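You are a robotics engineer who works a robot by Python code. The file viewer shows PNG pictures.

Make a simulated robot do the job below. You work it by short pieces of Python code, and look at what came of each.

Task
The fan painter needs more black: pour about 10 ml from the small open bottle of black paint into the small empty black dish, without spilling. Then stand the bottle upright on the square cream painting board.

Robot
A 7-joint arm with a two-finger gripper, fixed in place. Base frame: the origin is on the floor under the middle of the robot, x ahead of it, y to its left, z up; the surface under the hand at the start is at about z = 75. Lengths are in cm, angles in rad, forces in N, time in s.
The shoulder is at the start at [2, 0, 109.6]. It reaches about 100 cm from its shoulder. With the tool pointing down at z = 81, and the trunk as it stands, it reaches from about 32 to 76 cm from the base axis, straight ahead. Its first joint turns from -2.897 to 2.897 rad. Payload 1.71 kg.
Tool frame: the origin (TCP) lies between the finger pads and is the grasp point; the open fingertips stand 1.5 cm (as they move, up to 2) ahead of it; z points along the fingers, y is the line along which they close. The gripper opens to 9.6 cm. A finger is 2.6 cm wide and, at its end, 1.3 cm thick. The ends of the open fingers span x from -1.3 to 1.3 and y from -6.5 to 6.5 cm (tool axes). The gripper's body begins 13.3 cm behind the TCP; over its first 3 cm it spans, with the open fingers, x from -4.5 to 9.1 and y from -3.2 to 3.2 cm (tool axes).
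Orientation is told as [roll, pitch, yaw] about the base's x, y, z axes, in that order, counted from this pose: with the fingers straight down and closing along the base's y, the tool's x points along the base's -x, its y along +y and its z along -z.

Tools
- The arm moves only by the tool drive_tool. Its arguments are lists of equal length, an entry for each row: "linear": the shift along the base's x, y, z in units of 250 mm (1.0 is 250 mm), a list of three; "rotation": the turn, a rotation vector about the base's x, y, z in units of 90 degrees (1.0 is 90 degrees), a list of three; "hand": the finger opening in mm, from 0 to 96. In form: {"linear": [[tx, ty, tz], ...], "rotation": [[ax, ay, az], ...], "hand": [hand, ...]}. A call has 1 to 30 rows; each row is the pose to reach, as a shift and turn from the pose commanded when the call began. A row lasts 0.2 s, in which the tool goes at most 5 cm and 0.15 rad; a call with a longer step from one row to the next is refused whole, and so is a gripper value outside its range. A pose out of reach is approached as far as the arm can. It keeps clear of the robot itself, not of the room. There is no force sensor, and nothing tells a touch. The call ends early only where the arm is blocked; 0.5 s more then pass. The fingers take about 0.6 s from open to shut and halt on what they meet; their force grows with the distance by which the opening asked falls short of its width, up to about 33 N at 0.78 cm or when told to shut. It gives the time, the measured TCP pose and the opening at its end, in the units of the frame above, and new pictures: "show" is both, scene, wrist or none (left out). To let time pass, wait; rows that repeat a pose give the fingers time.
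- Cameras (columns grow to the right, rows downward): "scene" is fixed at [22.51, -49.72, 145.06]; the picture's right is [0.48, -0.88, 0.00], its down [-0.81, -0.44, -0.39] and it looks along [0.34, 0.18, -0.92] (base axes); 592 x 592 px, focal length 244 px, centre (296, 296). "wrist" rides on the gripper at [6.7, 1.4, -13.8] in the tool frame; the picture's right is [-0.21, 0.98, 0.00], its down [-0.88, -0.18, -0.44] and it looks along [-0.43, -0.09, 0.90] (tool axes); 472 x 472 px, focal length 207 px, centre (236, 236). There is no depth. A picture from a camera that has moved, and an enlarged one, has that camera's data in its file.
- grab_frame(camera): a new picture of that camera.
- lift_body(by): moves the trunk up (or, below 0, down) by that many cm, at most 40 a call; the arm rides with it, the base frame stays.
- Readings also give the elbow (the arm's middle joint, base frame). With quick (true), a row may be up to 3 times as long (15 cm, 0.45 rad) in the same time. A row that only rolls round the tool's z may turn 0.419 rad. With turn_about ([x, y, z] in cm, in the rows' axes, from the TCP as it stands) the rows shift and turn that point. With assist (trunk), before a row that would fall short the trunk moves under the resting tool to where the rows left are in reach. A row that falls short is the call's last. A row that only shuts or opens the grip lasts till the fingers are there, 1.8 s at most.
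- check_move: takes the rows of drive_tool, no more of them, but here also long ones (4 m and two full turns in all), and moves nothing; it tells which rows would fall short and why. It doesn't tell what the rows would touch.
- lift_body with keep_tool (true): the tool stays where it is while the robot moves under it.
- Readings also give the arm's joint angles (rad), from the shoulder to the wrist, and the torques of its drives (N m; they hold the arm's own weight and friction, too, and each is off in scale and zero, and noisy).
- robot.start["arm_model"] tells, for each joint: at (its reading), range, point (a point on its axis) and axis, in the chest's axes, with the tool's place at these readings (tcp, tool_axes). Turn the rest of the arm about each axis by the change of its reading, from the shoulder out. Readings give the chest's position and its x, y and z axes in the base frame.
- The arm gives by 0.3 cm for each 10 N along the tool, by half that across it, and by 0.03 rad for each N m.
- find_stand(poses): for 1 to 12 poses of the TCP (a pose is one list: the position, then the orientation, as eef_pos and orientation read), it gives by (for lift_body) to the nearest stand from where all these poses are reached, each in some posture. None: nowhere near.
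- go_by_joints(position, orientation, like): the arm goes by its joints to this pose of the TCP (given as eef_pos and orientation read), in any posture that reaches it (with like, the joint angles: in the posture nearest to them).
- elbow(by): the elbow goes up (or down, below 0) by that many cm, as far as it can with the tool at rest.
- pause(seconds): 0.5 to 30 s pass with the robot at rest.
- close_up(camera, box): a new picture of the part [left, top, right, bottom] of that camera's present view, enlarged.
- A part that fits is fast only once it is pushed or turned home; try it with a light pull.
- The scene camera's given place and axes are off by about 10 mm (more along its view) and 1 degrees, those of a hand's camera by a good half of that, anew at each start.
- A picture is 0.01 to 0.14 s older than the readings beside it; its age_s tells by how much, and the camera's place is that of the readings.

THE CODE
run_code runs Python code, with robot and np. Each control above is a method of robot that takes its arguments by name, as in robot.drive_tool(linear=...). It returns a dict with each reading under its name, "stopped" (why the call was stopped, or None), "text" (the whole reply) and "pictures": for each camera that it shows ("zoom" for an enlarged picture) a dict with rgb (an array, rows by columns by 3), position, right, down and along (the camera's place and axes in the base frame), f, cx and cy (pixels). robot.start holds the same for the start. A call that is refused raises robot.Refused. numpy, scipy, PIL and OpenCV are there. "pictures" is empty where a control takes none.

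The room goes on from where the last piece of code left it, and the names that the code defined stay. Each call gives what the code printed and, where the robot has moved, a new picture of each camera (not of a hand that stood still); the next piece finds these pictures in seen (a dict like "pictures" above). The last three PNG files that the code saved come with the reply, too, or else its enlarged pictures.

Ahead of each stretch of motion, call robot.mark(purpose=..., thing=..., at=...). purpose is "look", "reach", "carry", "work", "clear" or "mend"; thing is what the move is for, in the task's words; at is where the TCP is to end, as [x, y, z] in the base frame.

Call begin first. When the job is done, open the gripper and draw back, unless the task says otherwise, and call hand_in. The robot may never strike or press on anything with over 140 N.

Request:
begin()

```text
The code runs in /workdir/runs/start0.
time: 0.0
eef_pos: [49.91, -33.33, 104.63]
orientation: [-0.002, 0.002, -0.002]
width: 9.57
joint angles: [0.859, 0.572, 0.353, 1.457, -0.201, 1.136, -0.473]
joint torques: [-0.21, -21.49, 3.75, -9.31, -0.23, 0.04, -0.18]
elbow: [19.18, -18.04, 141.69]
trunk travel left (down, up): [-17.5, 21.1]
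chest position: [1.88, -0.08, 109.61]
chest axes: [[0.9999, 0.0002, -0.0166], [-0.0002, 1.0, 0.0], [0.0166, 0.0, 0.9999]]
at 0 s; pictures: scene, wrist
```

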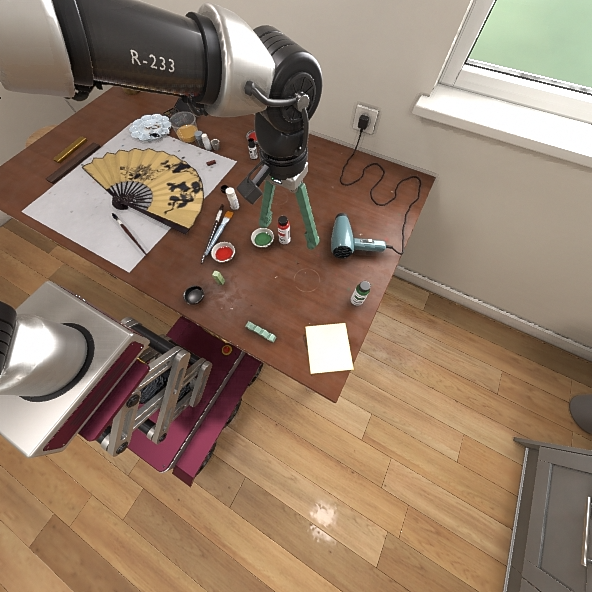

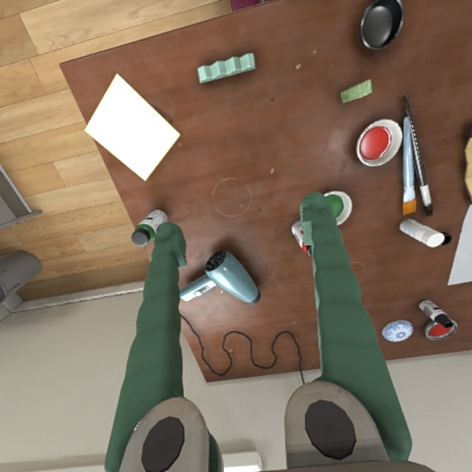

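```python
from PIL import Image
print({k:v for k,v in robot.start.items() if k not in('pictures',)})
for c,p in robot.start['pictures'].items():
    print(c,{k:v for k,v in p.items() if k!='rgb'})
r=robot.close_up(camera='scene',box=[160,100,310,250])
r=robot.close_up(camera='scene',box=[170,200,320,350])
r=robot.close_up(camera='wrist',box=[360,200,472,360])
print(r['text'])
```

```text
{'stopped': None, 'text': 'time: 0.0\neef_pos: [49.91, -33.33, 104.63]\norientation: [-0.002, 0.002, -0.002]\nwidth: 9.57\njoint angles: [0.859, 0.572, 0.353, 1.457, -0.201, 1.136, -0.473]\njoint torques: [-0.21, -21.49, 3.75, -9.31, -0.23, 0.04, -0.18]\nelbow: [19.18, -18.04, 141.69]\ntrunk travel left (down, up): [-17.5, 21.1]\nchest position: [1.88, -0.08, 109.61]\nchest axes: [[0.9999, 0.0002, -0.0166], [-0.0002, 1.0, 0.0], [0.0166, 0.0, 0.9999]]', 'time': 0.0, 'eef_pos': [49.91, -33.33, 104.63], 'orientation': [-0.002, 0.002, -0.002], 'width': 9.57, 'joint angles': [0.859, 0.572, 0.353, 1.457, -0.201, 1.136, -0.473], 'joint torques': [-0.21, -21.49, 3.75, -9.31, -0.23, 0.04, -0.18], 'elbow': [19.18, -18.04, 141.69], 'trunk travel left (down, up)': [-17.5, 21.1], 'chest position': [1.88, -0.08, 109.61], 'chest axes': [[0.9999, 0.0002, -0.0166], [-0.0002, 1.0, 0.0], [0.0166, 0.0, 0.9999]], 'arm_model': {'at': [0.85783, 0.57229, 0.35186, 1.45665, -0.20124, 1.13551, -0.47333], 'range': [[-2.86234, 2.86234], [-1.46608, 2.05949], [-2.56563, 2.56563], [0.03491, 2.56563], [-2.86234, 2.86234], [-2.00713, 2.00713], [-3.00197, 3.00197]], 'point': [[0.46, 0.0, -16.89], [0.18, 0.0, 0.05], [4.29, -4.95, 10.27], [16.9, -17.92, 32.21], [26.7, -23.81, 31.4], [45.49, -33.35, 22.31], [45.7, -33.37, 15.32]], 'axis': [[0.0166, 0.0, -0.9999], [0.7563, 0.6541, 0.0126], [0.3402, -0.4096, 0.8465], [0.5174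, 0.8332, 0.1952], [0.8188, -0.4158, -0.3958], [0.4573, 0.8892, 0.012], [0.0307, -0.0023, -0.9995]], 'slides': [False, False, False, False, False, False, False], 'tcp': [46.27, -33.41, -3.37], 'tool_axes': [[-0.9995, 0.0018, -0.0307], [0.0019, 1.0, -0.0022], [0.0307, -0.0023, -0.9995]]}}
scene {'position': array([ 22.51, -49.72, 145.06]), 'right': array([ 0.4756, -0.8797,  0.    ]), 'down': array([-0.8109, -0.4384, -0.3875]), 'along': array([ 0.3409,  0.1843, -0.9219]), 'f': 243.5, 'cx': 296.0, 'cy': 296.0, 'age_s': 0.033}
wrist {'position': array([ 43.12, -32.07, 118.38]), 'right': array([ 0.2071,  0.9783, -0.0022]), 'down': array([ 0.8776, -0.1847,  0.4424]), 'along': array([ 0.4324, -0.0936, -0.8969]), 'f': 207.0, 'cx': 236.0, 'cy': 236.0, 'age_s': 0.027}
2.95 times; it has an f, cx and cy of its own
at 0 s; pictures: 002_zoom.png, 003_zoom.png, 004_zoom.png
```

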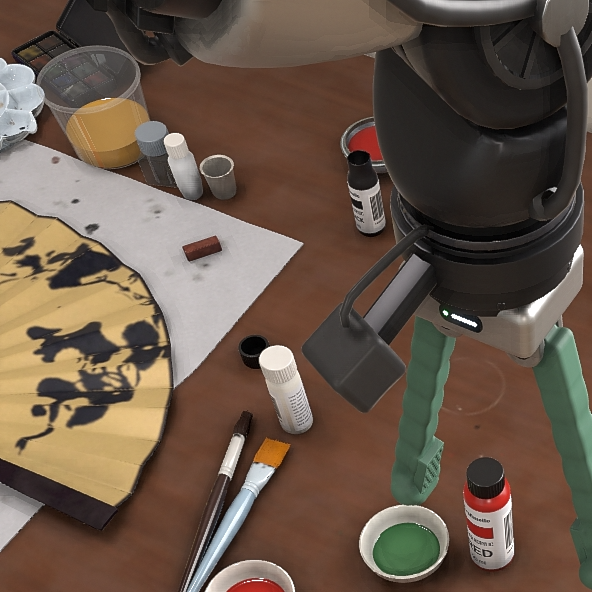

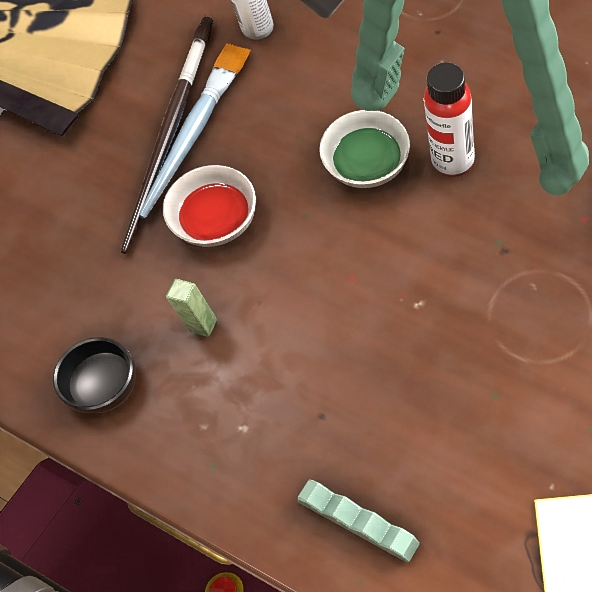

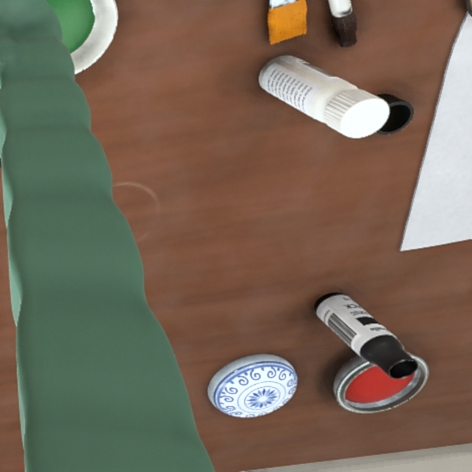

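```python
Z={}
Z['sb']=robot.close_up(camera='scene',box=[225,115,285,175])['pictures']['zoom']
Z['wb']=robot.close_up(camera='wrist',box=[400,285,470,355])['pictures']['zoom']
Z['sd']=robot.close_up(camera='scene',box=[170,260,230,320])['pictures']['zoom']
for k,p in Z.items(): print(k,{a:v for a,v in p.items() if a!='rgb'},p['rgb'].shape)
```

```text
sb {'position': array([ 22.51, -49.72, 145.06]), 'right': array([ 0.4756, -0.8797,  0.    ]), 'down': array([-0.8109, -0.4384, -0.3875]), 'along': array([ 0.3409,  0.1843, -0.9219]), 'f': 2402.7, 'cx': 700.5, 'cy': 1785.9, 'age_s': 0.033} (592, 592, 3)
wb {'position': array([ 43.12, -32.07, 118.38]), 'right': array([ 0.2071,  0.9783, -0.0022]), 'down': array([ 0.8776, -0.1847,  0.4424]), 'along': array([ 0.4324, -0.0936, -0.8969]), 'f': 1395.9, 'cx': -1105.8, 'cy': -330.4, 'age_s': 0.027} (472, 472, 3)
sd {'position': array([ 22.51, -49.72, 145.06]), 'right': array([ 0.4756, -0.8797,  0.    ]), 'down': array([-0.8109, -0.4384, -0.3875]), 'along': array([ 0.3409,  0.1843, -0.9219]), 'f': 2402.7, 'cx': 1243.2, 'cy': 355.2, 'age_s': 0.033} (592, 592, 3)
at 0 s; pictures: 005_zoom.png, 006_zoom.png, 007_zoom.png
```

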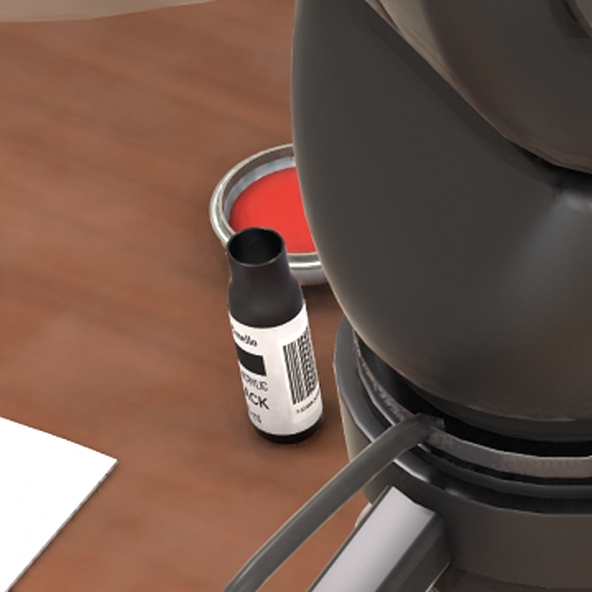

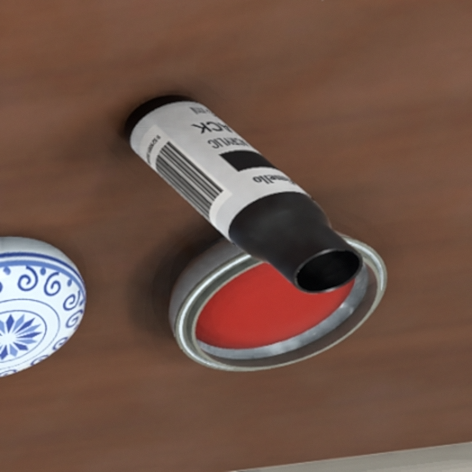

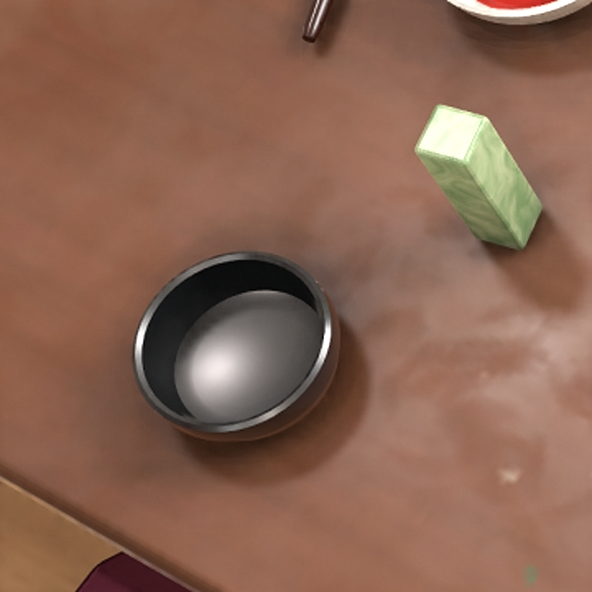

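```python
def ray(p,u,v):
    d=p['along']+p['right']*(u-p['cx'])/p['f']+p['down']*(v-p['cy'])/p['f']
    return np.array(p['position'],float),d/np.linalg.norm(d)
def onz(p,u,v,z):
    o,d=ray(p,u,v); return o+d*(z-o[2])/d[2]
def tri(*obs):
    A=np.zeros((3,3));b=np.zeros(3);R=[]
    for p,u,v in obs:
        o,d=ray(p,u,v);M=np.eye(3)-np.outer(d,d);A+=M;b+=M@o;R.append((o,M))
    x=np.linalg.solve(A,b)
    return x.round(2),[round(float(np.linalg.norm(M@(x-o))),2) for o,M in R]
def proj(p,X):
    X=np.asarray(X,float)-p['position']; z=X@p['along']
    return np.stack([p['cx']+p['f']*(X@p['right'])/z,p['cy']+p['f']*(X@p['down'])/z],-1)
S0=robot.start['pictures']['scene'];W0=robot.start['pictures']['wrist']
print('mouth',tri((Z['sb'],256,247),(Z['wb'],329,270)))
print('base',tri((Z['sb'],288,415),(Z['wb'],163,124)))
print('base z75',onz(Z['sb'],288,415,75),onz(Z['wb'],163,124,75))
print('dish',tri((Z['sd'],233,342),(W0,382,22)))
for a,b in [((305,326),(180,135)),((346,323),(146,180)),((353,369),(85,131)),((310,372),(117,73))]:
    print('board',tri((S0,*a),(W0,*b)))
print('table corner',tri((S0,337,402),(W0,60,64)),tri((S0,436,177),(W0,207,381)))
Z['wd']=robot.close_up(camera='wrist',box=[330,0,440,110])['pictures']['zoom']
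Z['sB']=robot.close_up(camera='scene',box=[285,275,395,385])['pictures']['zoom']
Z['wB']=robot.close_up(camera='wrist',box=[60,55,200,195])['pictures']['zoom']
```

```text
mouth (array([89.62,  5.31, 86.31]), [0.37, 0.37])
base (array([88.43,  4.22, 80.84]), [0.37, 0.37])
base z75 [94.68087457  8.80931804 75.        ] [95.20234991 10.19583059 75.        ]
dish (array([33.21, -8.51, 77.38]), [0.22, 0.22])
board (array([ 41.15, -42.6 ,  74.94]), [0.08, 0.08])
board (array([ 47.99, -52.88,  73.75]), [0.31, 0.31])
board (array([ 36.71, -60.12,  74.41]), [0.04, 0.04])
board (array([ 30.12, -49.84,  75.31]), [0.12, 0.12])
table corner (array([ 26.68, -59.57,  73.85]), [0.36, 0.36]) (array([123.  , -60.35,  72.29]), [0.06, 0.06])
at 0 s; pictures: 008_zoom.png, 009_zoom.png, 010_zoom.png
```

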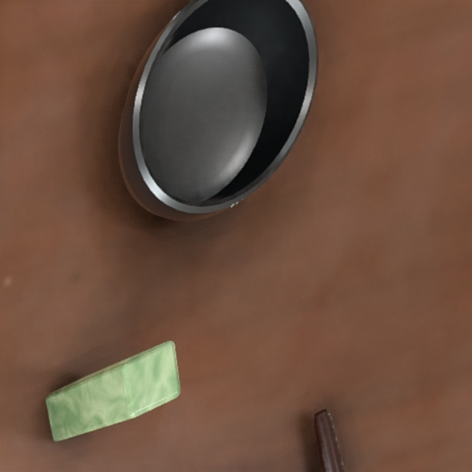

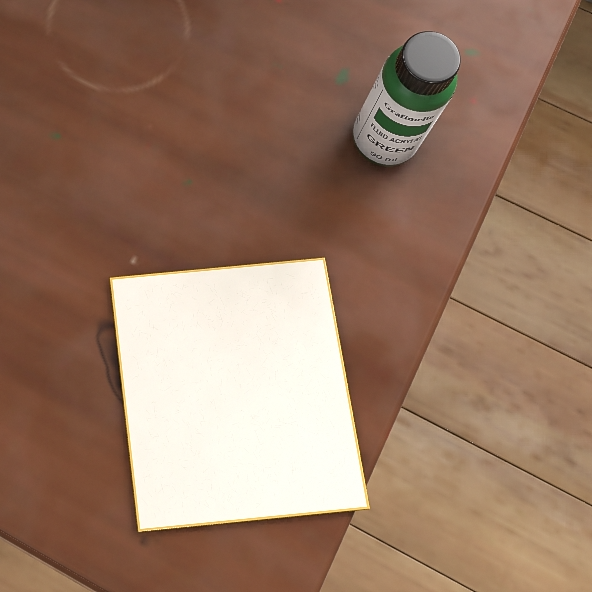

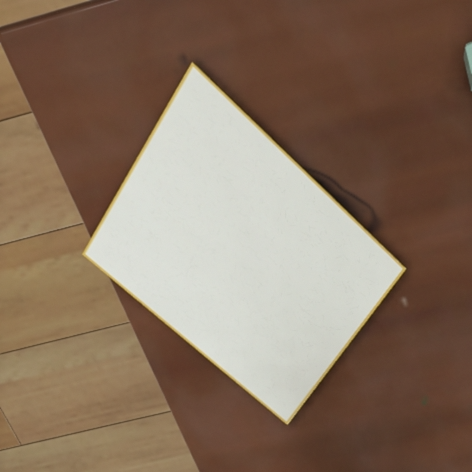

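```python
import cv2
def mosaic(cam,box,tile,scale):
    l,t,r_,b=box
    n=592 if cam=='scene' else 472
    out=np.zeros(((b-t)*scale,(r_-l)*scale,3),np.uint8)
    for y in range(t,b,tile):
        for x in range(l,r_,tile):
            p=robot.close_up(camera=cam,box=[x,y,x+tile,y+tile])['pictures']['zoom']
            out[(y-t)*scale:(y-t+tile)*scale,(x-l)*scale:(x-l+tile)*scale]=cv2.resize(p['rgb'],(tile*scale,tile*scale),interpolation=cv2.INTER_AREA)
    base=S0 if cam=='scene' else W0
    q=dict(p);q['rgb']=out;q['f']=base['f']*scale;q['cx']=(base['cx']-l)*scale;q['cy']=(base['cy']-t)*scale
    return q
SM=mosaic('scene',[0,60,480,420],120,5)
WM=mosaic('wrist',[0,0,472,472],118,4)
def ortho(p,z=75,xr=(20,125),yr=(-65,45),s=9):
    xs=np.arange(xr[1],xr[0],-1/s);ys=np.arange(yr[1],yr[0],-1/s)
    X,Y=np.meshgrid(xs,ys,indexing='ij')
    uv=proj(p,np.stack([X,Y,np.full_like(X,z)],-1)).astype(np.float32)
    im=cv2.remap(p['rgb'],uv[...,0]-.5,uv[...,1]-.5,cv2.INTER_LINEAR)
    return im
def grid(im,xr=(20,125),yr=(-65,45),s=9,step=10):
    im=im.copy()
    for x in range(int(np.ceil(xr[0]/step))*step,int(xr[1]),step):
        v=int((xr[1]-x)*s);cv2.line(im,(0,v),(im.shape[1],v),(0,255,255),1);cv2.putText(im,str(x),(2,v-2),0,.45,(255,255,0),1)
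    for y in range(int(np.ceil(yr[0]/step))*step,int(yr[1]),step):
        u=int((yr[1]-y)*s);cv2.line(im,(u,0),(u,im.shape[0]),(0,255,255),1);cv2.putText(im,str(y),(u+2,12),0,.45,(255,255,0),1)
    return im
Image.fromarray(grid(ortho(SM))).save('os.png');Image.fromarray(grid(ortho(WM))).save('ow.png')
Image.fromarray(SM['rgb'][0:1200,500:1800]).save('sm.png')
```

```text
at 0 s; pictures: os.png, ow.png, sm.png
```

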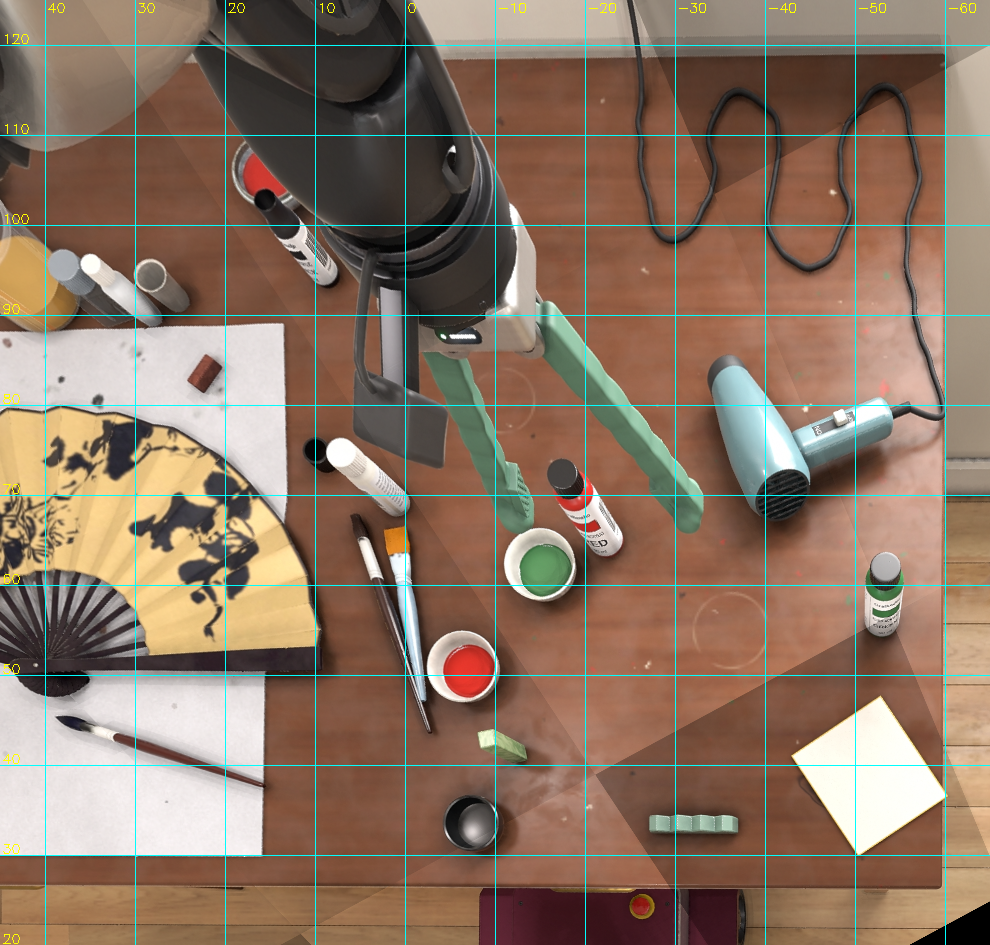

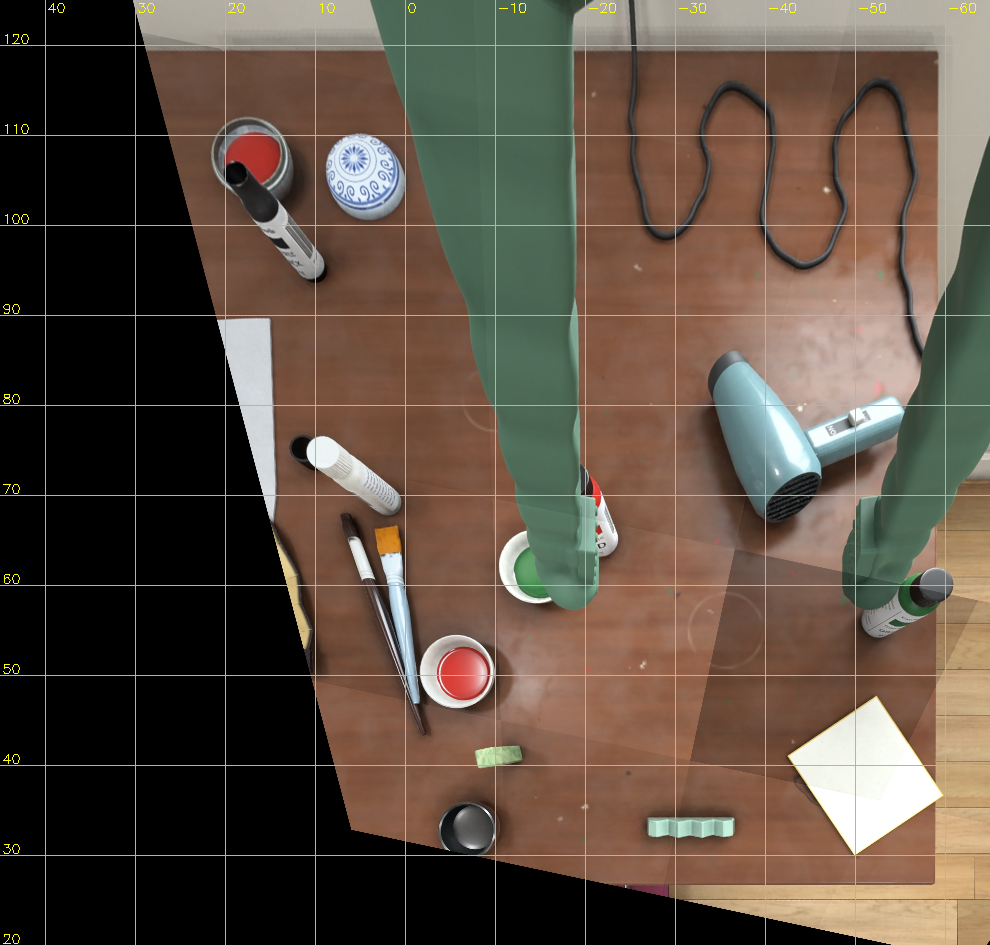

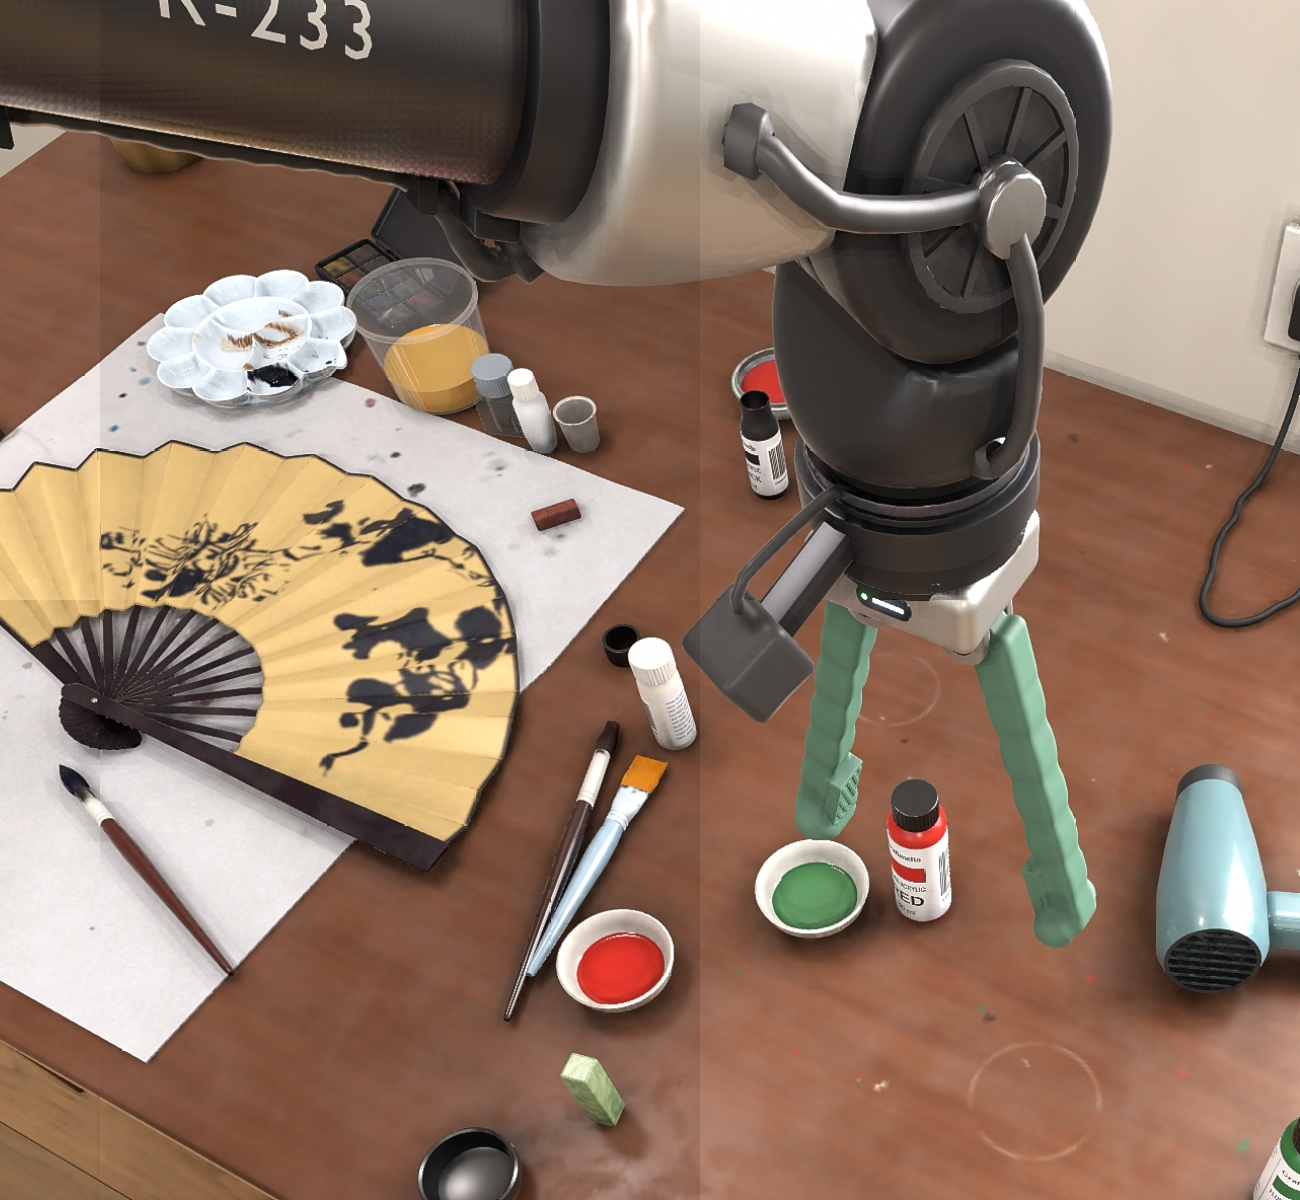

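```python
from scipy.spatial.transform import Rotation as Rot, Slerp
from scipy.optimize import least_squares
R0=np.diag([-1.,1,-1])
def R_of(o): return Rot.from_euler('xyz',o).as_matrix()@R0
def o_of(R): return Rot.from_matrix(R@R0.T).as_euler('xyz')
def Rz(d): return Rot.from_euler('z',d,degrees=True).as_matrix()
def Ry(d): return Rot.from_euler('y',d,degrees=True).as_matrix()
def hand(heading,pitch): return Rz(heading)@Ry(-(90-pitch))@R0
print(hand(0,35).round(2),o_of(hand(6,35)))
AM=robot.start['arm_model']
def fk(q,chest=(1.88,-.08,109.61),axes=None):
    C=np.array(robot.start['chest axes'] if axes is None else axes).T
    R=np.eye(3);t=np.zeros(3);pts=[]
    for i in range(7):
        p=np.array(AM['point'][i]);a=np.array(AM['axis'][i]);a=a/np.linalg.norm(a)
        pts.append(R@p+t)
        Ri=Rot.from_rotvec(a*(q[i]-AM['at'][i])).as_matrix()
        t=t+R@(p-Ri@p);R=R@Ri
    tcp=R@np.array(AM['tcp'])+t
    return C@tcp+chest,C@R@np.array(AM['tool_axes']).T,np.array(pts)@C.T+chest
print(fk(robot.start['joint angles']))
for a in (30,35,40):
    print(a,robot.find_stand(poses=[[95,9.7,78.2,*o_of(hand(6,a))]])['text'])
def rows(P0,Rs0,poses):
    return dict(linear=[list((np.array(p)-P0)/25) for p,R,h in poses],rotation=[list(Rot.from_matrix(R@Rs0.T).as_rotvec()/(np.pi/2)) for p,R,h in poses],hand=[float(h) for p,R,h in poses])
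P0=np.array(robot.start['eef_pos']);RS=R_of(robot.start['orientation'])
for a in (30,35):
    print(robot.check_move(**rows(P0,RS,[([82,8.3,92],hand(6,a),70),([95,9.7,78.2],hand(6,a),70)]))['text'])
# camera box overlay
im=SM['rgb'].copy()
c=W0['position']
for s1 in(-1,1):
  for s2 in(-1,1):
    for dd in (0,-2.3):
        X=c+2.1*s1*W0['right']+2.1*s2*W0['down']+dd*W0['along'];u=proj(SM,X);cv2.circle(im,tuple(int(v) for v in u),3,(0,255,255) if dd==0 else (255,0,255),-1)
for s in(-1,1):
    u=proj(SM,P0+RS@[0,s*4.8,0]);cv2.circle(im,tuple(int(v) for v in u),3,(255,255,0),-1)
Image.fromarray(im[400:1000,1100:1700]).resize((1000,1000)).save('cam.png')
```

```text
[[-0.57  0.    0.82]
 [ 0.    1.    0.  ]
 [-0.82  0.   -0.57]] [ 0.         -0.95993109  0.10471976]
(array([ 48.07364862, -33.47053118, 105.48497524]), array([[-0.99990853,  0.00223535,  0.01413419],
       [ 0.00218316,  1.00000071, -0.0015121 ],
       [-0.01413333, -0.00144129, -0.99991076]]), array([[ 2.05958000e+00, -7.99080000e-02,  9.27140530e+01],
       [ 2.06081200e+00, -7.99654414e-02,  1.09657007e+02],
       [ 6.33332578e+00, -5.03191916e+00,  1.19809656e+02],
       [ 1.92918506e+01, -1.80061400e+01,  1.41544262e+02],
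       [ 2.90780968e+01, -2.38952541e+01,  1.40573078e+02],
       [ 4.77192695e+01, -3.34307763e+01,  1.31175384e+02],
       [ 4.78134169e+01, -3.34452659e+01,  1.24182586e+02]]))
30 by: None
35 by: None
40 by: None
every row is in reach
every row is in reach
at 0 s; pictures: scene, wrist, cam.png
```

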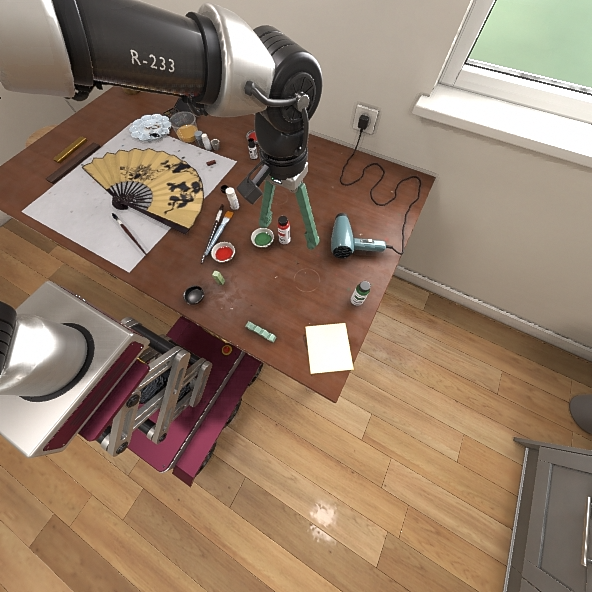

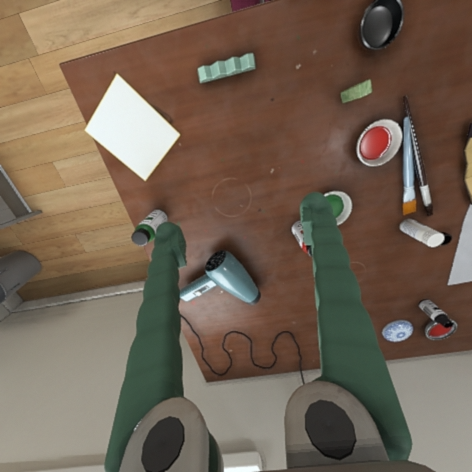

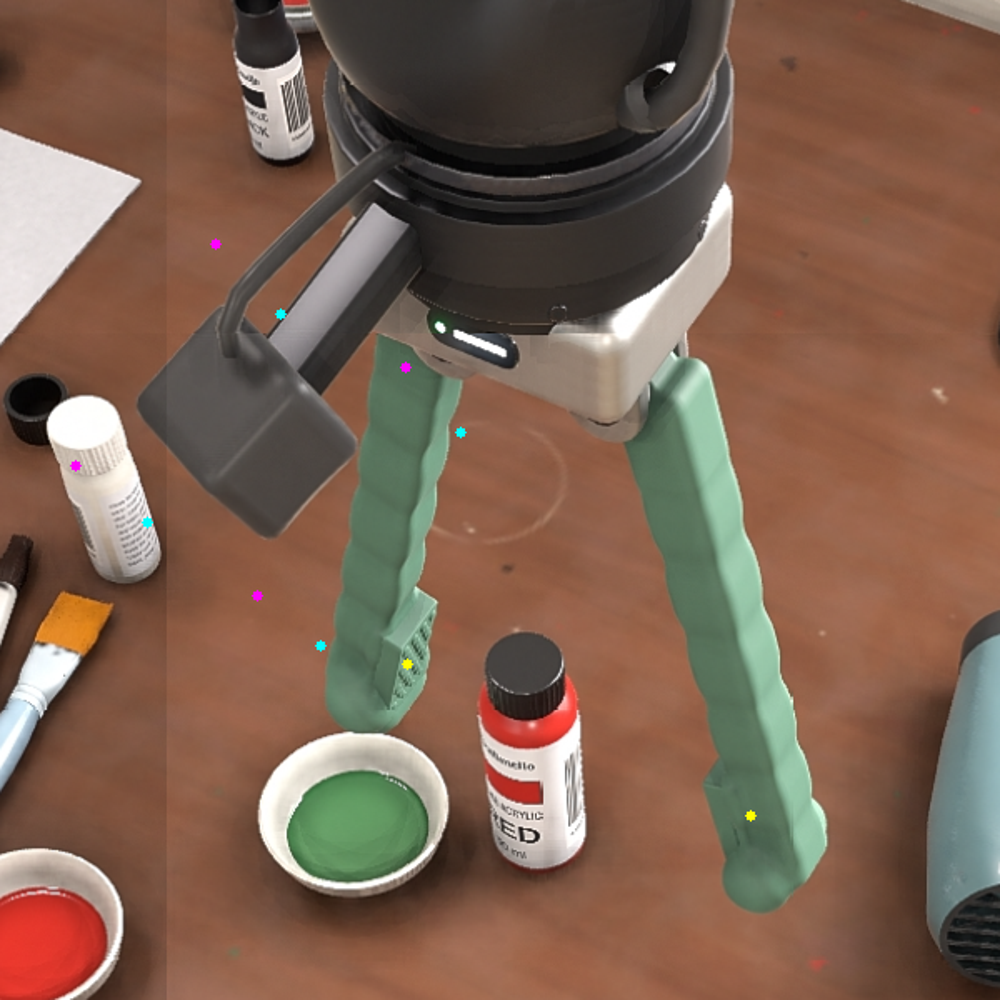

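```python
print(robot.find_stand(poses=[[50,-33,104,0,0,0]]))
for a in (20,25,30,35,40):
    out=[]
    for x in (88,90,92,94,95,96,97,98,99):
        f=robot.find_stand(poses=[[x,9.7,78.2,*[float(v) for v in o_of(hand(6,a))]]])['by']
        c=robot.check_move(**rows(P0,RS,[([82,8.3,92],hand(6,a),70),([x,9.7,78.2],hand(6,a),70)]))['text']
        out.append((x,f,'ok' if c.startswith('every') else 'NO'))
    print(a,out)
print(robot.check_move(**rows(P0,RS,[([82,8.3,92],hand(6,35),70),([98,9.7,78.2],hand(6,35),70)])))
```

```text
{'stopped': None, 'text': 'by: 10.0', 'by': 10.0, 'pictures': {}}
20 [(88, -10.0, 'ok'), (90, -10.0, 'ok'), (92, -10.0, 'ok'), (94, -10.0, 'ok'), (95, -10.0, 'ok'), (96, None, 'ok'), (97, None, 'ok'), (98, None, 'NO'), (99, None, 'NO')]
25 [(88, -10.0, 'ok'), (90, -10.0, 'ok'), (92, -10.0, 'ok'), (94, -10.0, 'ok'), (95, None, 'ok'), (96, None, 'ok'), (97, None, 'NO'), (98, None, 'NO'), (99, None, 'NO')]
30 [(88, -10.0, 'ok'), (90, -10.0, 'ok'), (92, -10.0, 'ok'), (94, None, 'ok'), (95, None, 'ok'), (96, None, 'ok'), (97, None, 'NO'), (98, None, 'NO'), (99, None, 'NO')]
35 [(88, -10.0, 'ok'), (90, -10.0, 'ok'), (92, -10.0, 'ok'), (94, None, 'ok'), (95, None, 'ok'), (96, None, 'NO'), (97, None, 'NO'), (98, None, 'NO'), (99, None, 'NO')]
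40 [(88, -10.0, 'ok'), (90, -10.0, 'ok'), (92, None, 'ok'), (94, None, 'ok'), (95, None, 'NO'), (96, None, 'NO'), (97, None, 'NO'), (98, None, 'NO'), (99, None, 'NO')]
{'stopped': None, 'text': 'would fall short: row 2 (row 2: the arm is stretched; short by 2.9 cm and 0.0 rad; no clear posture reaches the last pose from here; with assist the robot looks for a place from which the rows are in reach)', 'would fall short': 'row 2 (row 2: the arm is stretched; short by 2.9 cm and 0.0 rad; no clear posture reaches the last pose from here; with assist the robot looks for a place from which the rows are in reach)', 'pictures': {}}
at 0 s; pictures: scene, wrist
```

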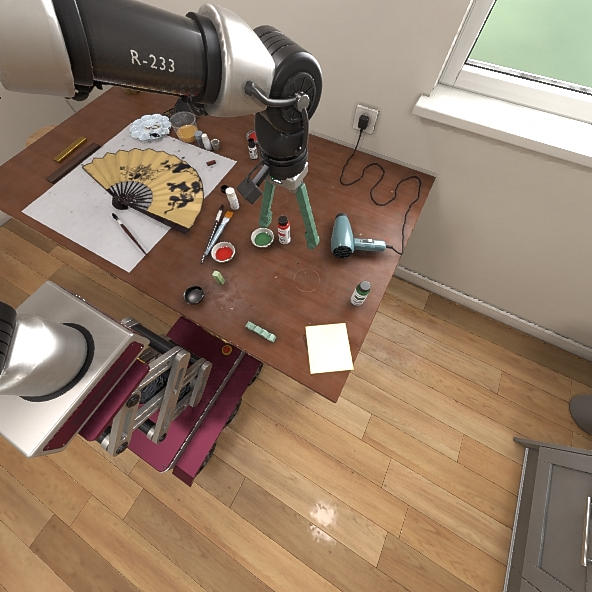

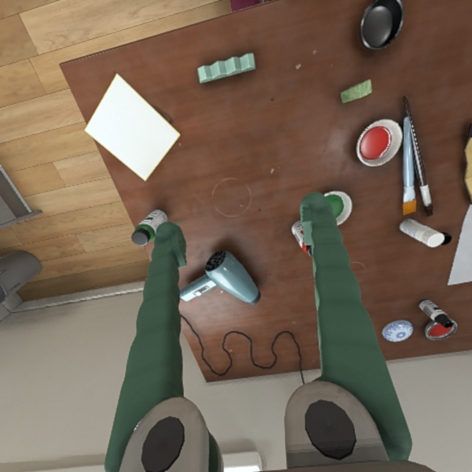

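```python
UP=np.array([0,0,1.])
def hdir(d): return np.array([np.cos(np.radians(d)),np.sin(np.radians(d)),0])
def tiltR(pdeg,th): return Rot.from_rotvec(np.cross(UP,hdir(pdeg))*np.radians(th)).as_matrix()
PITCH=33
def pourpose(lip,head,pdeg,th,hm=4.1,rl=1.0):
    T=tiltR(pdeg,th); return np.array(lip)-T@(hm*UP+rl*hdir(pdeg)),T@hand(head,PITCH)
for dz in (10,0):
  for head,pd in((-90,-45),(-80,-40),(-70,-30)):
    path=[([85,8.7,87],hand(6,PITCH),60),([95,9.7,78.3],hand(6,PITCH),60),([88,9,92],hand(6,PITCH),28),([62,0,92],hand(-20,PITCH),28),([45,-5,92],hand(-55,PITCH),28)]
    for th,lz in((0,89),(30,84),(60,81),(80,80),(100,80),(115,80),(80,80),(40,84),(0,90)):
        p,R=pourpose([33,-8.5,lz],head,pd,th);path.append((p,R,28))
    path+=[([39,-51,85],hand(-90,PITCH),28),([39,-51,78.5],hand(-90,PITCH),28),([39,-42,90],hand(-90,PITCH),60)]
    path=[(np.array(p)+[0,0,dz],R,h) for p,R,h in path]
    try: print(dz,head,pd,robot.check_move(**rows(P0,RS,path))['text'])
    except robot.Refused as e: print(e)
```

```text
10 -90 -45 every row is in reach
10 -80 -40 would fall short: row 15 (row 15: joint 4 at its end (1 is at the shoulder); short by 41.3 cm and 0.157 rad; another posture of the arm reaches the last pose; with assist the robot looks for a place from which the rows are in reach)
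10 -70 -30 would fall short: row 6, 7, 14, 15 (row 6: joint 4 at its end (1 is at the shoulder); short by 6.8 cm and 0.122 rad; another posture of the arm reaches the last pose; with assist the robot looks for a place from which the rows are in reach)
0 -90 -45 every row is in reach
0 -80 -40 every row is in reach
0 -70 -30 would fall short: row 6, 7, 14, 15 (row 6: joint 4 at its end (1 is at the shoulder); short by 4.5 cm and 0.087 rad; another posture of the arm reaches the last pose; with assist the robot looks for a place from which the rows are in reach)
at 0 s; pictures: scene, wrist
```

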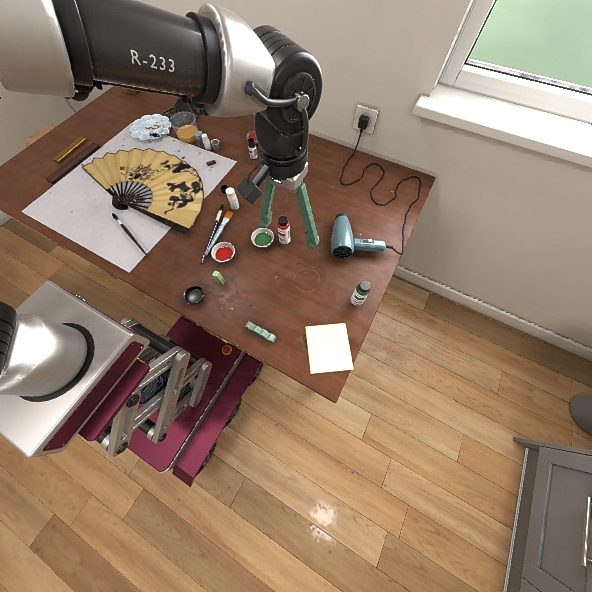

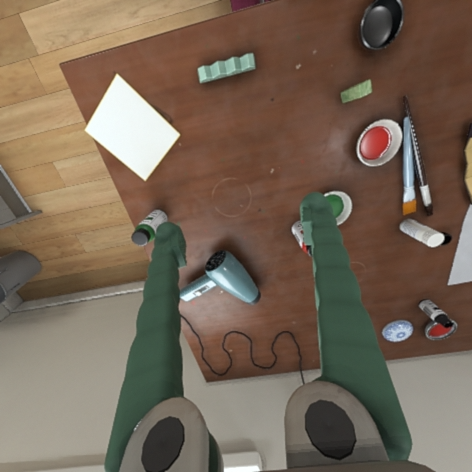

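```python
from scipy.interpolate import CubicSpline, PchipInterpolator
from scipy.spatial.transform import RotationSpline
CMD={}
def sync(r): CMD['p']=np.array(r['eef_pos']);CMD['R']=R_of(r['orientation'])
def ease(n):
    t=np.arange(1,n+1)/n; return 0.5-0.5*np.cos(np.pi*t)
def spline(wps,n,w=12):
    wps=[(CMD['p'],CMD['R'],CMD['h'])]+list(wps)
    P=np.array([p for p,_,_ in wps],float);Rs=Rot.from_matrix([R for _,R,_ in wps]);H=[h for *_,h in wps]
    d=np.hypot(np.linalg.norm(np.diff(P,axis=0),axis=1),w*(Rs[1:]*Rs[:-1].inv()).magnitude())
    s=np.r_[0,np.cumsum(d)]/d.sum();t=np.clip(ease(n),0,1)
    Pp=PchipInterpolator(s,P)(t);Rr=(RotationSpline(s,Rs)(t) if len(wps)>2 else Slerp(s,Rs)(t)).as_matrix()
    return [(Pp[i],Rr[i],float(np.interp(t[i],s,H))) for i in range(n)]
def steps(path):
    ps=[(CMD['p'],CMD['R'])]+[(p,R) for p,R,_ in path]
    return max(np.linalg.norm(a[0]-b[0]) for a,b in zip(ps,ps[1:])),max(Rot.from_matrix(a[1]@b[1].T).magnitude() for a,b in zip(ps,ps[1:]))
def check(path): return robot.check_move(**rows(CMD['p'],CMD['R'],path))['text']
LOG=[]
def go(path,show=None):
    kw=rows(CMD['p'],CMD['R'],path)
    if show: kw['show']=show
    r=robot.drive_tool(**kw)
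    CMD['p'],CMD['R'],CMD['h']=np.array(path[-1][0],float),path[-1][1],path[-1][2]
    LOG.append(r)
    print('t',r['time'],'stopped',r['stopped'],'pos',r['eef_pos'],'err',(np.array(r['eef_pos'])-CMD['p']).round(2),np.degrees(Rot.from_matrix(R_of(r['orientation'])@CMD['R'].T).as_rotvec()).round(2),'w',r['width'],'q',r['joint angles'])
    return r
robot.mark(purpose='reach',thing='small open bottle of black paint',at=[95,9.7,78.3])
r=robot.lift_body(by=-10);print(r['text']);sync(r);CMD['h']=96
W1=robot.grab_frame(camera='wrist')['pictures']['wrist']
path=spline([([70,-5,93],hand(0,55),80),([85.5,8.7,86.5],hand(6,PITCH),66)],20)
print(steps(path));c=check(path);print(c)
if c.startswith('every'): r=go(path);print(r['text'])
```

```text
time: 1.8
eef_pos: [49.75, -33.42, 94.6]
orientation: [-0.004, 0.004, -0.002]
width: 9.57
joint angles: [0.853, 0.576, 0.351, 1.456, -0.204, 1.133, -0.469]
joint torques: [0.24, -21.39, 2.96, -8.55, -0.29, -0.13, 0.04]
elbow: [19.05, -18.1, 131.58]
trunk travel left (down, up): [-7.5, 31.1]
chest position: [1.69, 0.04, 99.74]
chest axes: [[0.9999, 0.0001, -0.0166], [-0.0001, 1.0, 0.0001], [0.0166, -0.0001, 0.9999]]
(np.float64(4.343188586873388), 0.0784511640542217)
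every row is in reach
t 7.1 stopped None pos [85.26, 8.74, 86.48] err [-0.24  0.04 -0.02] [-0.14 -0.14 -0.05] w 6.6 q [-0.175, 0.89, -0.108, 1.454, -0.19, -0.218, 0.255]
time: 7.1
eef_pos: [85.26, 8.74, 86.48]
orientation: [-0.005, -0.997, 0.108]
width: 6.6
joint angles: [-0.175, 0.89, -0.108, 1.454, -0.19, -0.218, 0.255]
joint torques: [-0.86, -26.64, -0.26, -9.38, -0.1, -1.3, -0.07]
elbow: [35.27, 5.4, 122.09]
joints allow a turn about the tool's z of: [5.585, -5.585]
trunk travel left (down, up): [-7.5, 31.1]
chest position: [1.71, 0.05, 99.75]
chest axes: [[0.9999, 0.0001, -0.0168], [-0.0001, 1.0, 0.0], [0.0168, 0.0, 0.9999]]
at 7 s; pictures: scene, wrist
```

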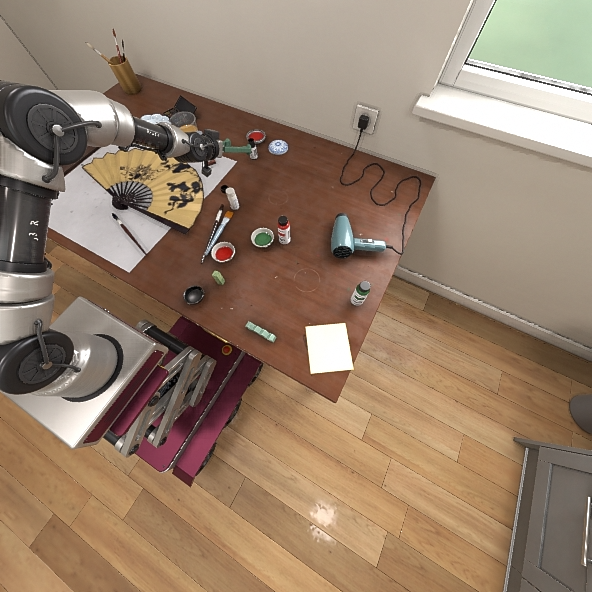

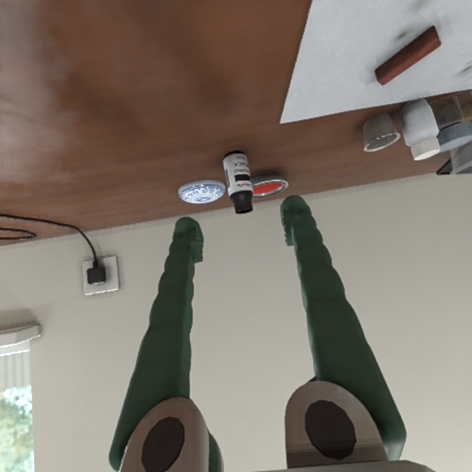

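```python
W2=seen['wrist'];r2=r
Z['wb2']=robot.close_up(camera='wrist',box=[198,143,278,223])['pictures']['zoom']
Z['sb2']=robot.close_up(camera='scene',box=[195,105,295,205])['pictures']['zoom']
Image.fromarray(Z['wb2']['rgb']).resize((944,944),Image.BICUBIC).save('a.png')
Image.fromarray(Z['sb2']['rgb']).resize((1184,1184),Image.BICUBIC).save('b.png')
Image.fromarray(W1['rgb']).resize((944,944),Image.BICUBIC).save('c.png')
print({a:v for a,v in Z['wb2'].items() if a!='rgb'})
```

```text
{'position': array([69.92,  8.61, 88.27]), 'right': array([0.0089, 0.9852, 0.1712]), 'down': array([ 0.1214, -0.1709,  0.9778]), 'along': array([ 0.9925,  0.0122, -0.1211]), 'f': 1221.4, 'cx': 224.2, 'cy': 548.7, 'age_s': 0.044}
at 7 s; pictures: a.png, b.png, c.png
```

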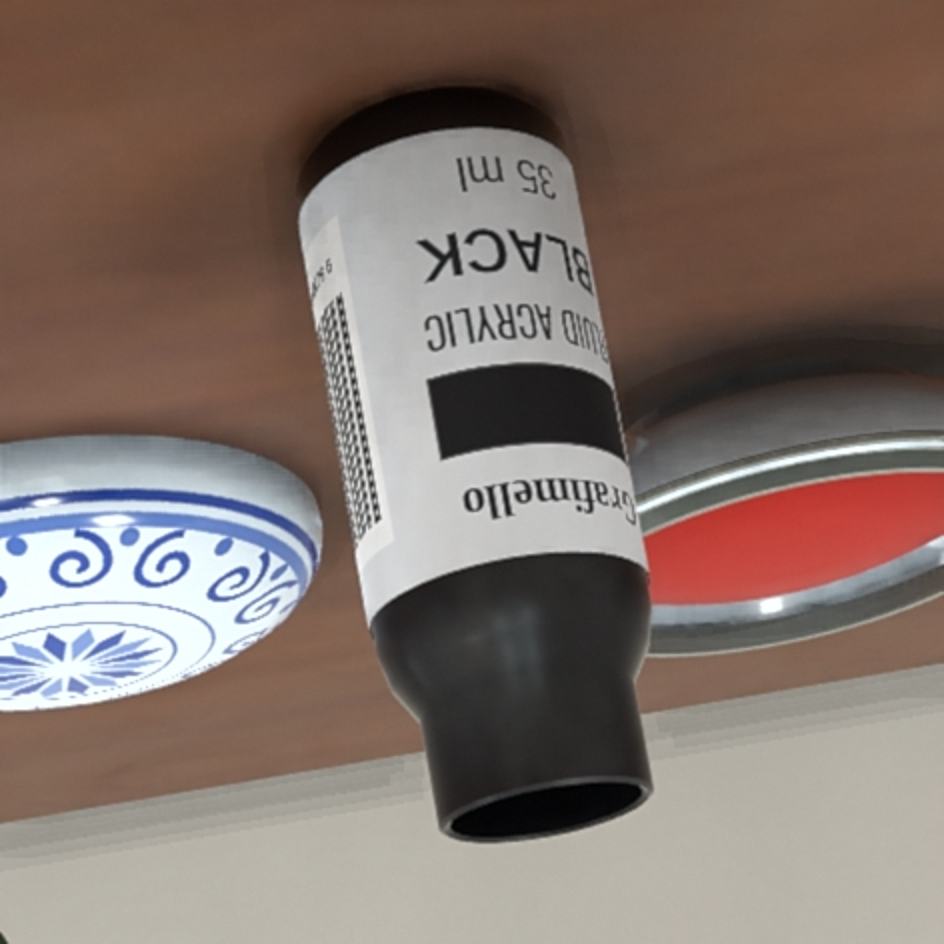

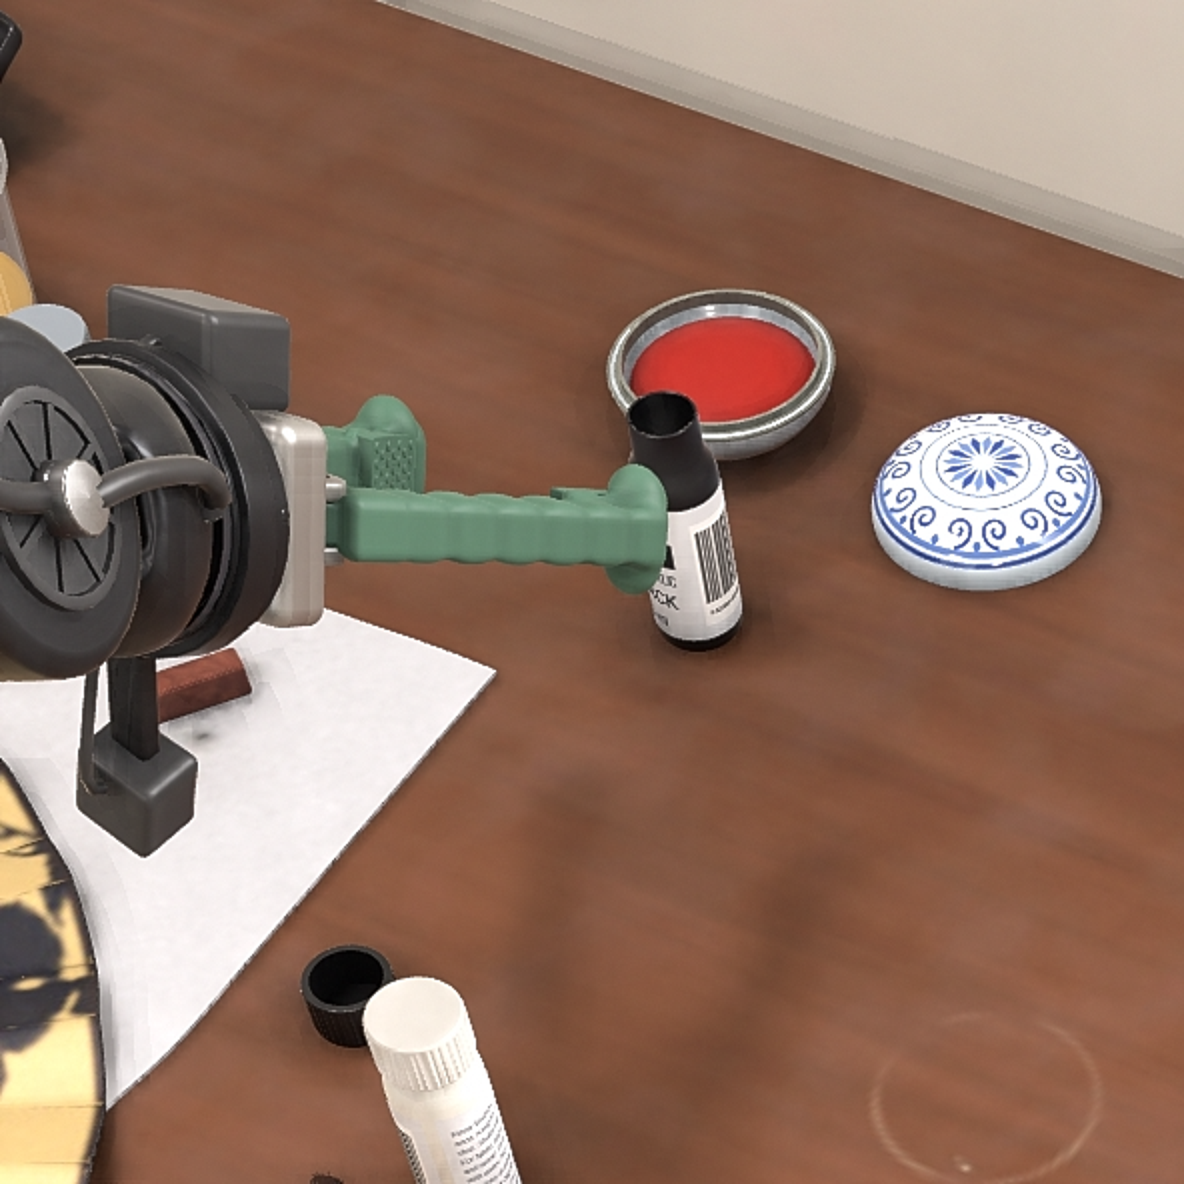

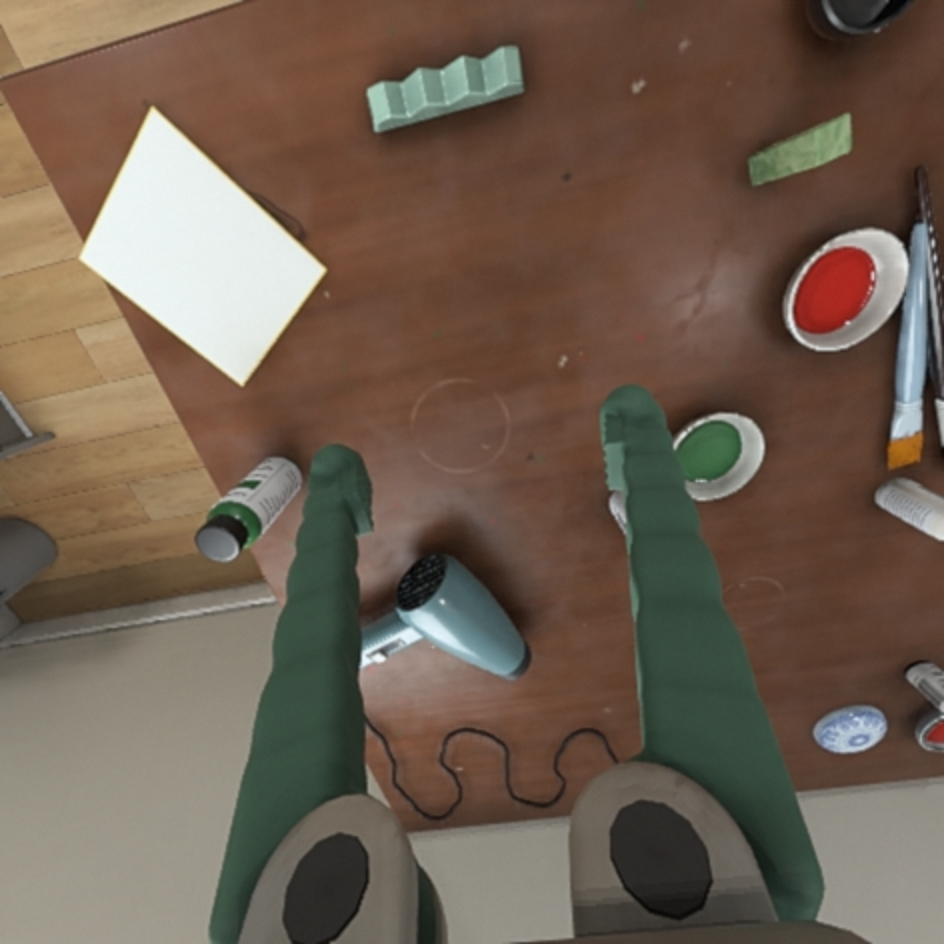

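```python
print(tri((Z['wb2'],545.5/2,809/2),(Z['wb'],329,270)),tri((Z['wb2'],545.5/2,809/2),(Z['sb'],256,247)))
print('base on 75',onz(Z['wb2'],433/2,165/2,75))
def oz(u,v): return np.array([125-v/9,45-u/9,75.])
def so(u,v): return (S0,*proj(S0,oz(u,v)))
def wo(u,v): return (W0,*proj(W0,oz(u,v)))
Z['wp2']=robot.close_up(camera='wrist',box=[170,100,310,240])['pictures']['zoom']
Image.fromarray(Z['wp2']['rgb']).resize((944,944),Image.BICUBIC).save('a.png')
# finer orthophotos for feature picking
A=ortho(SM,xr=(25,65),yr=(-62,2),s=16);B=ortho(WM,xr=(25,65),yr=(-62,2),s=16)
Image.fromarray(np.vstack([A,B])).save('b.png')
A=ortho(SM,xr=(82,122),yr=(-62,22),s=14);B=ortho(WM,xr=(82,122),yr=(-62,22),s=14)
Image.fromarray(np.vstack([A,B])).save('c.png')
```

```text
(array([95.31, 10.44, 82.26]), [0.06, 0.06]) (array([95.69, 10.11, 81.74]), [0.61, 0.61])
base on 75 [95.26287579 10.51774562 75.        ]
at 7 s; pictures: a.png, b.png, c.png
```

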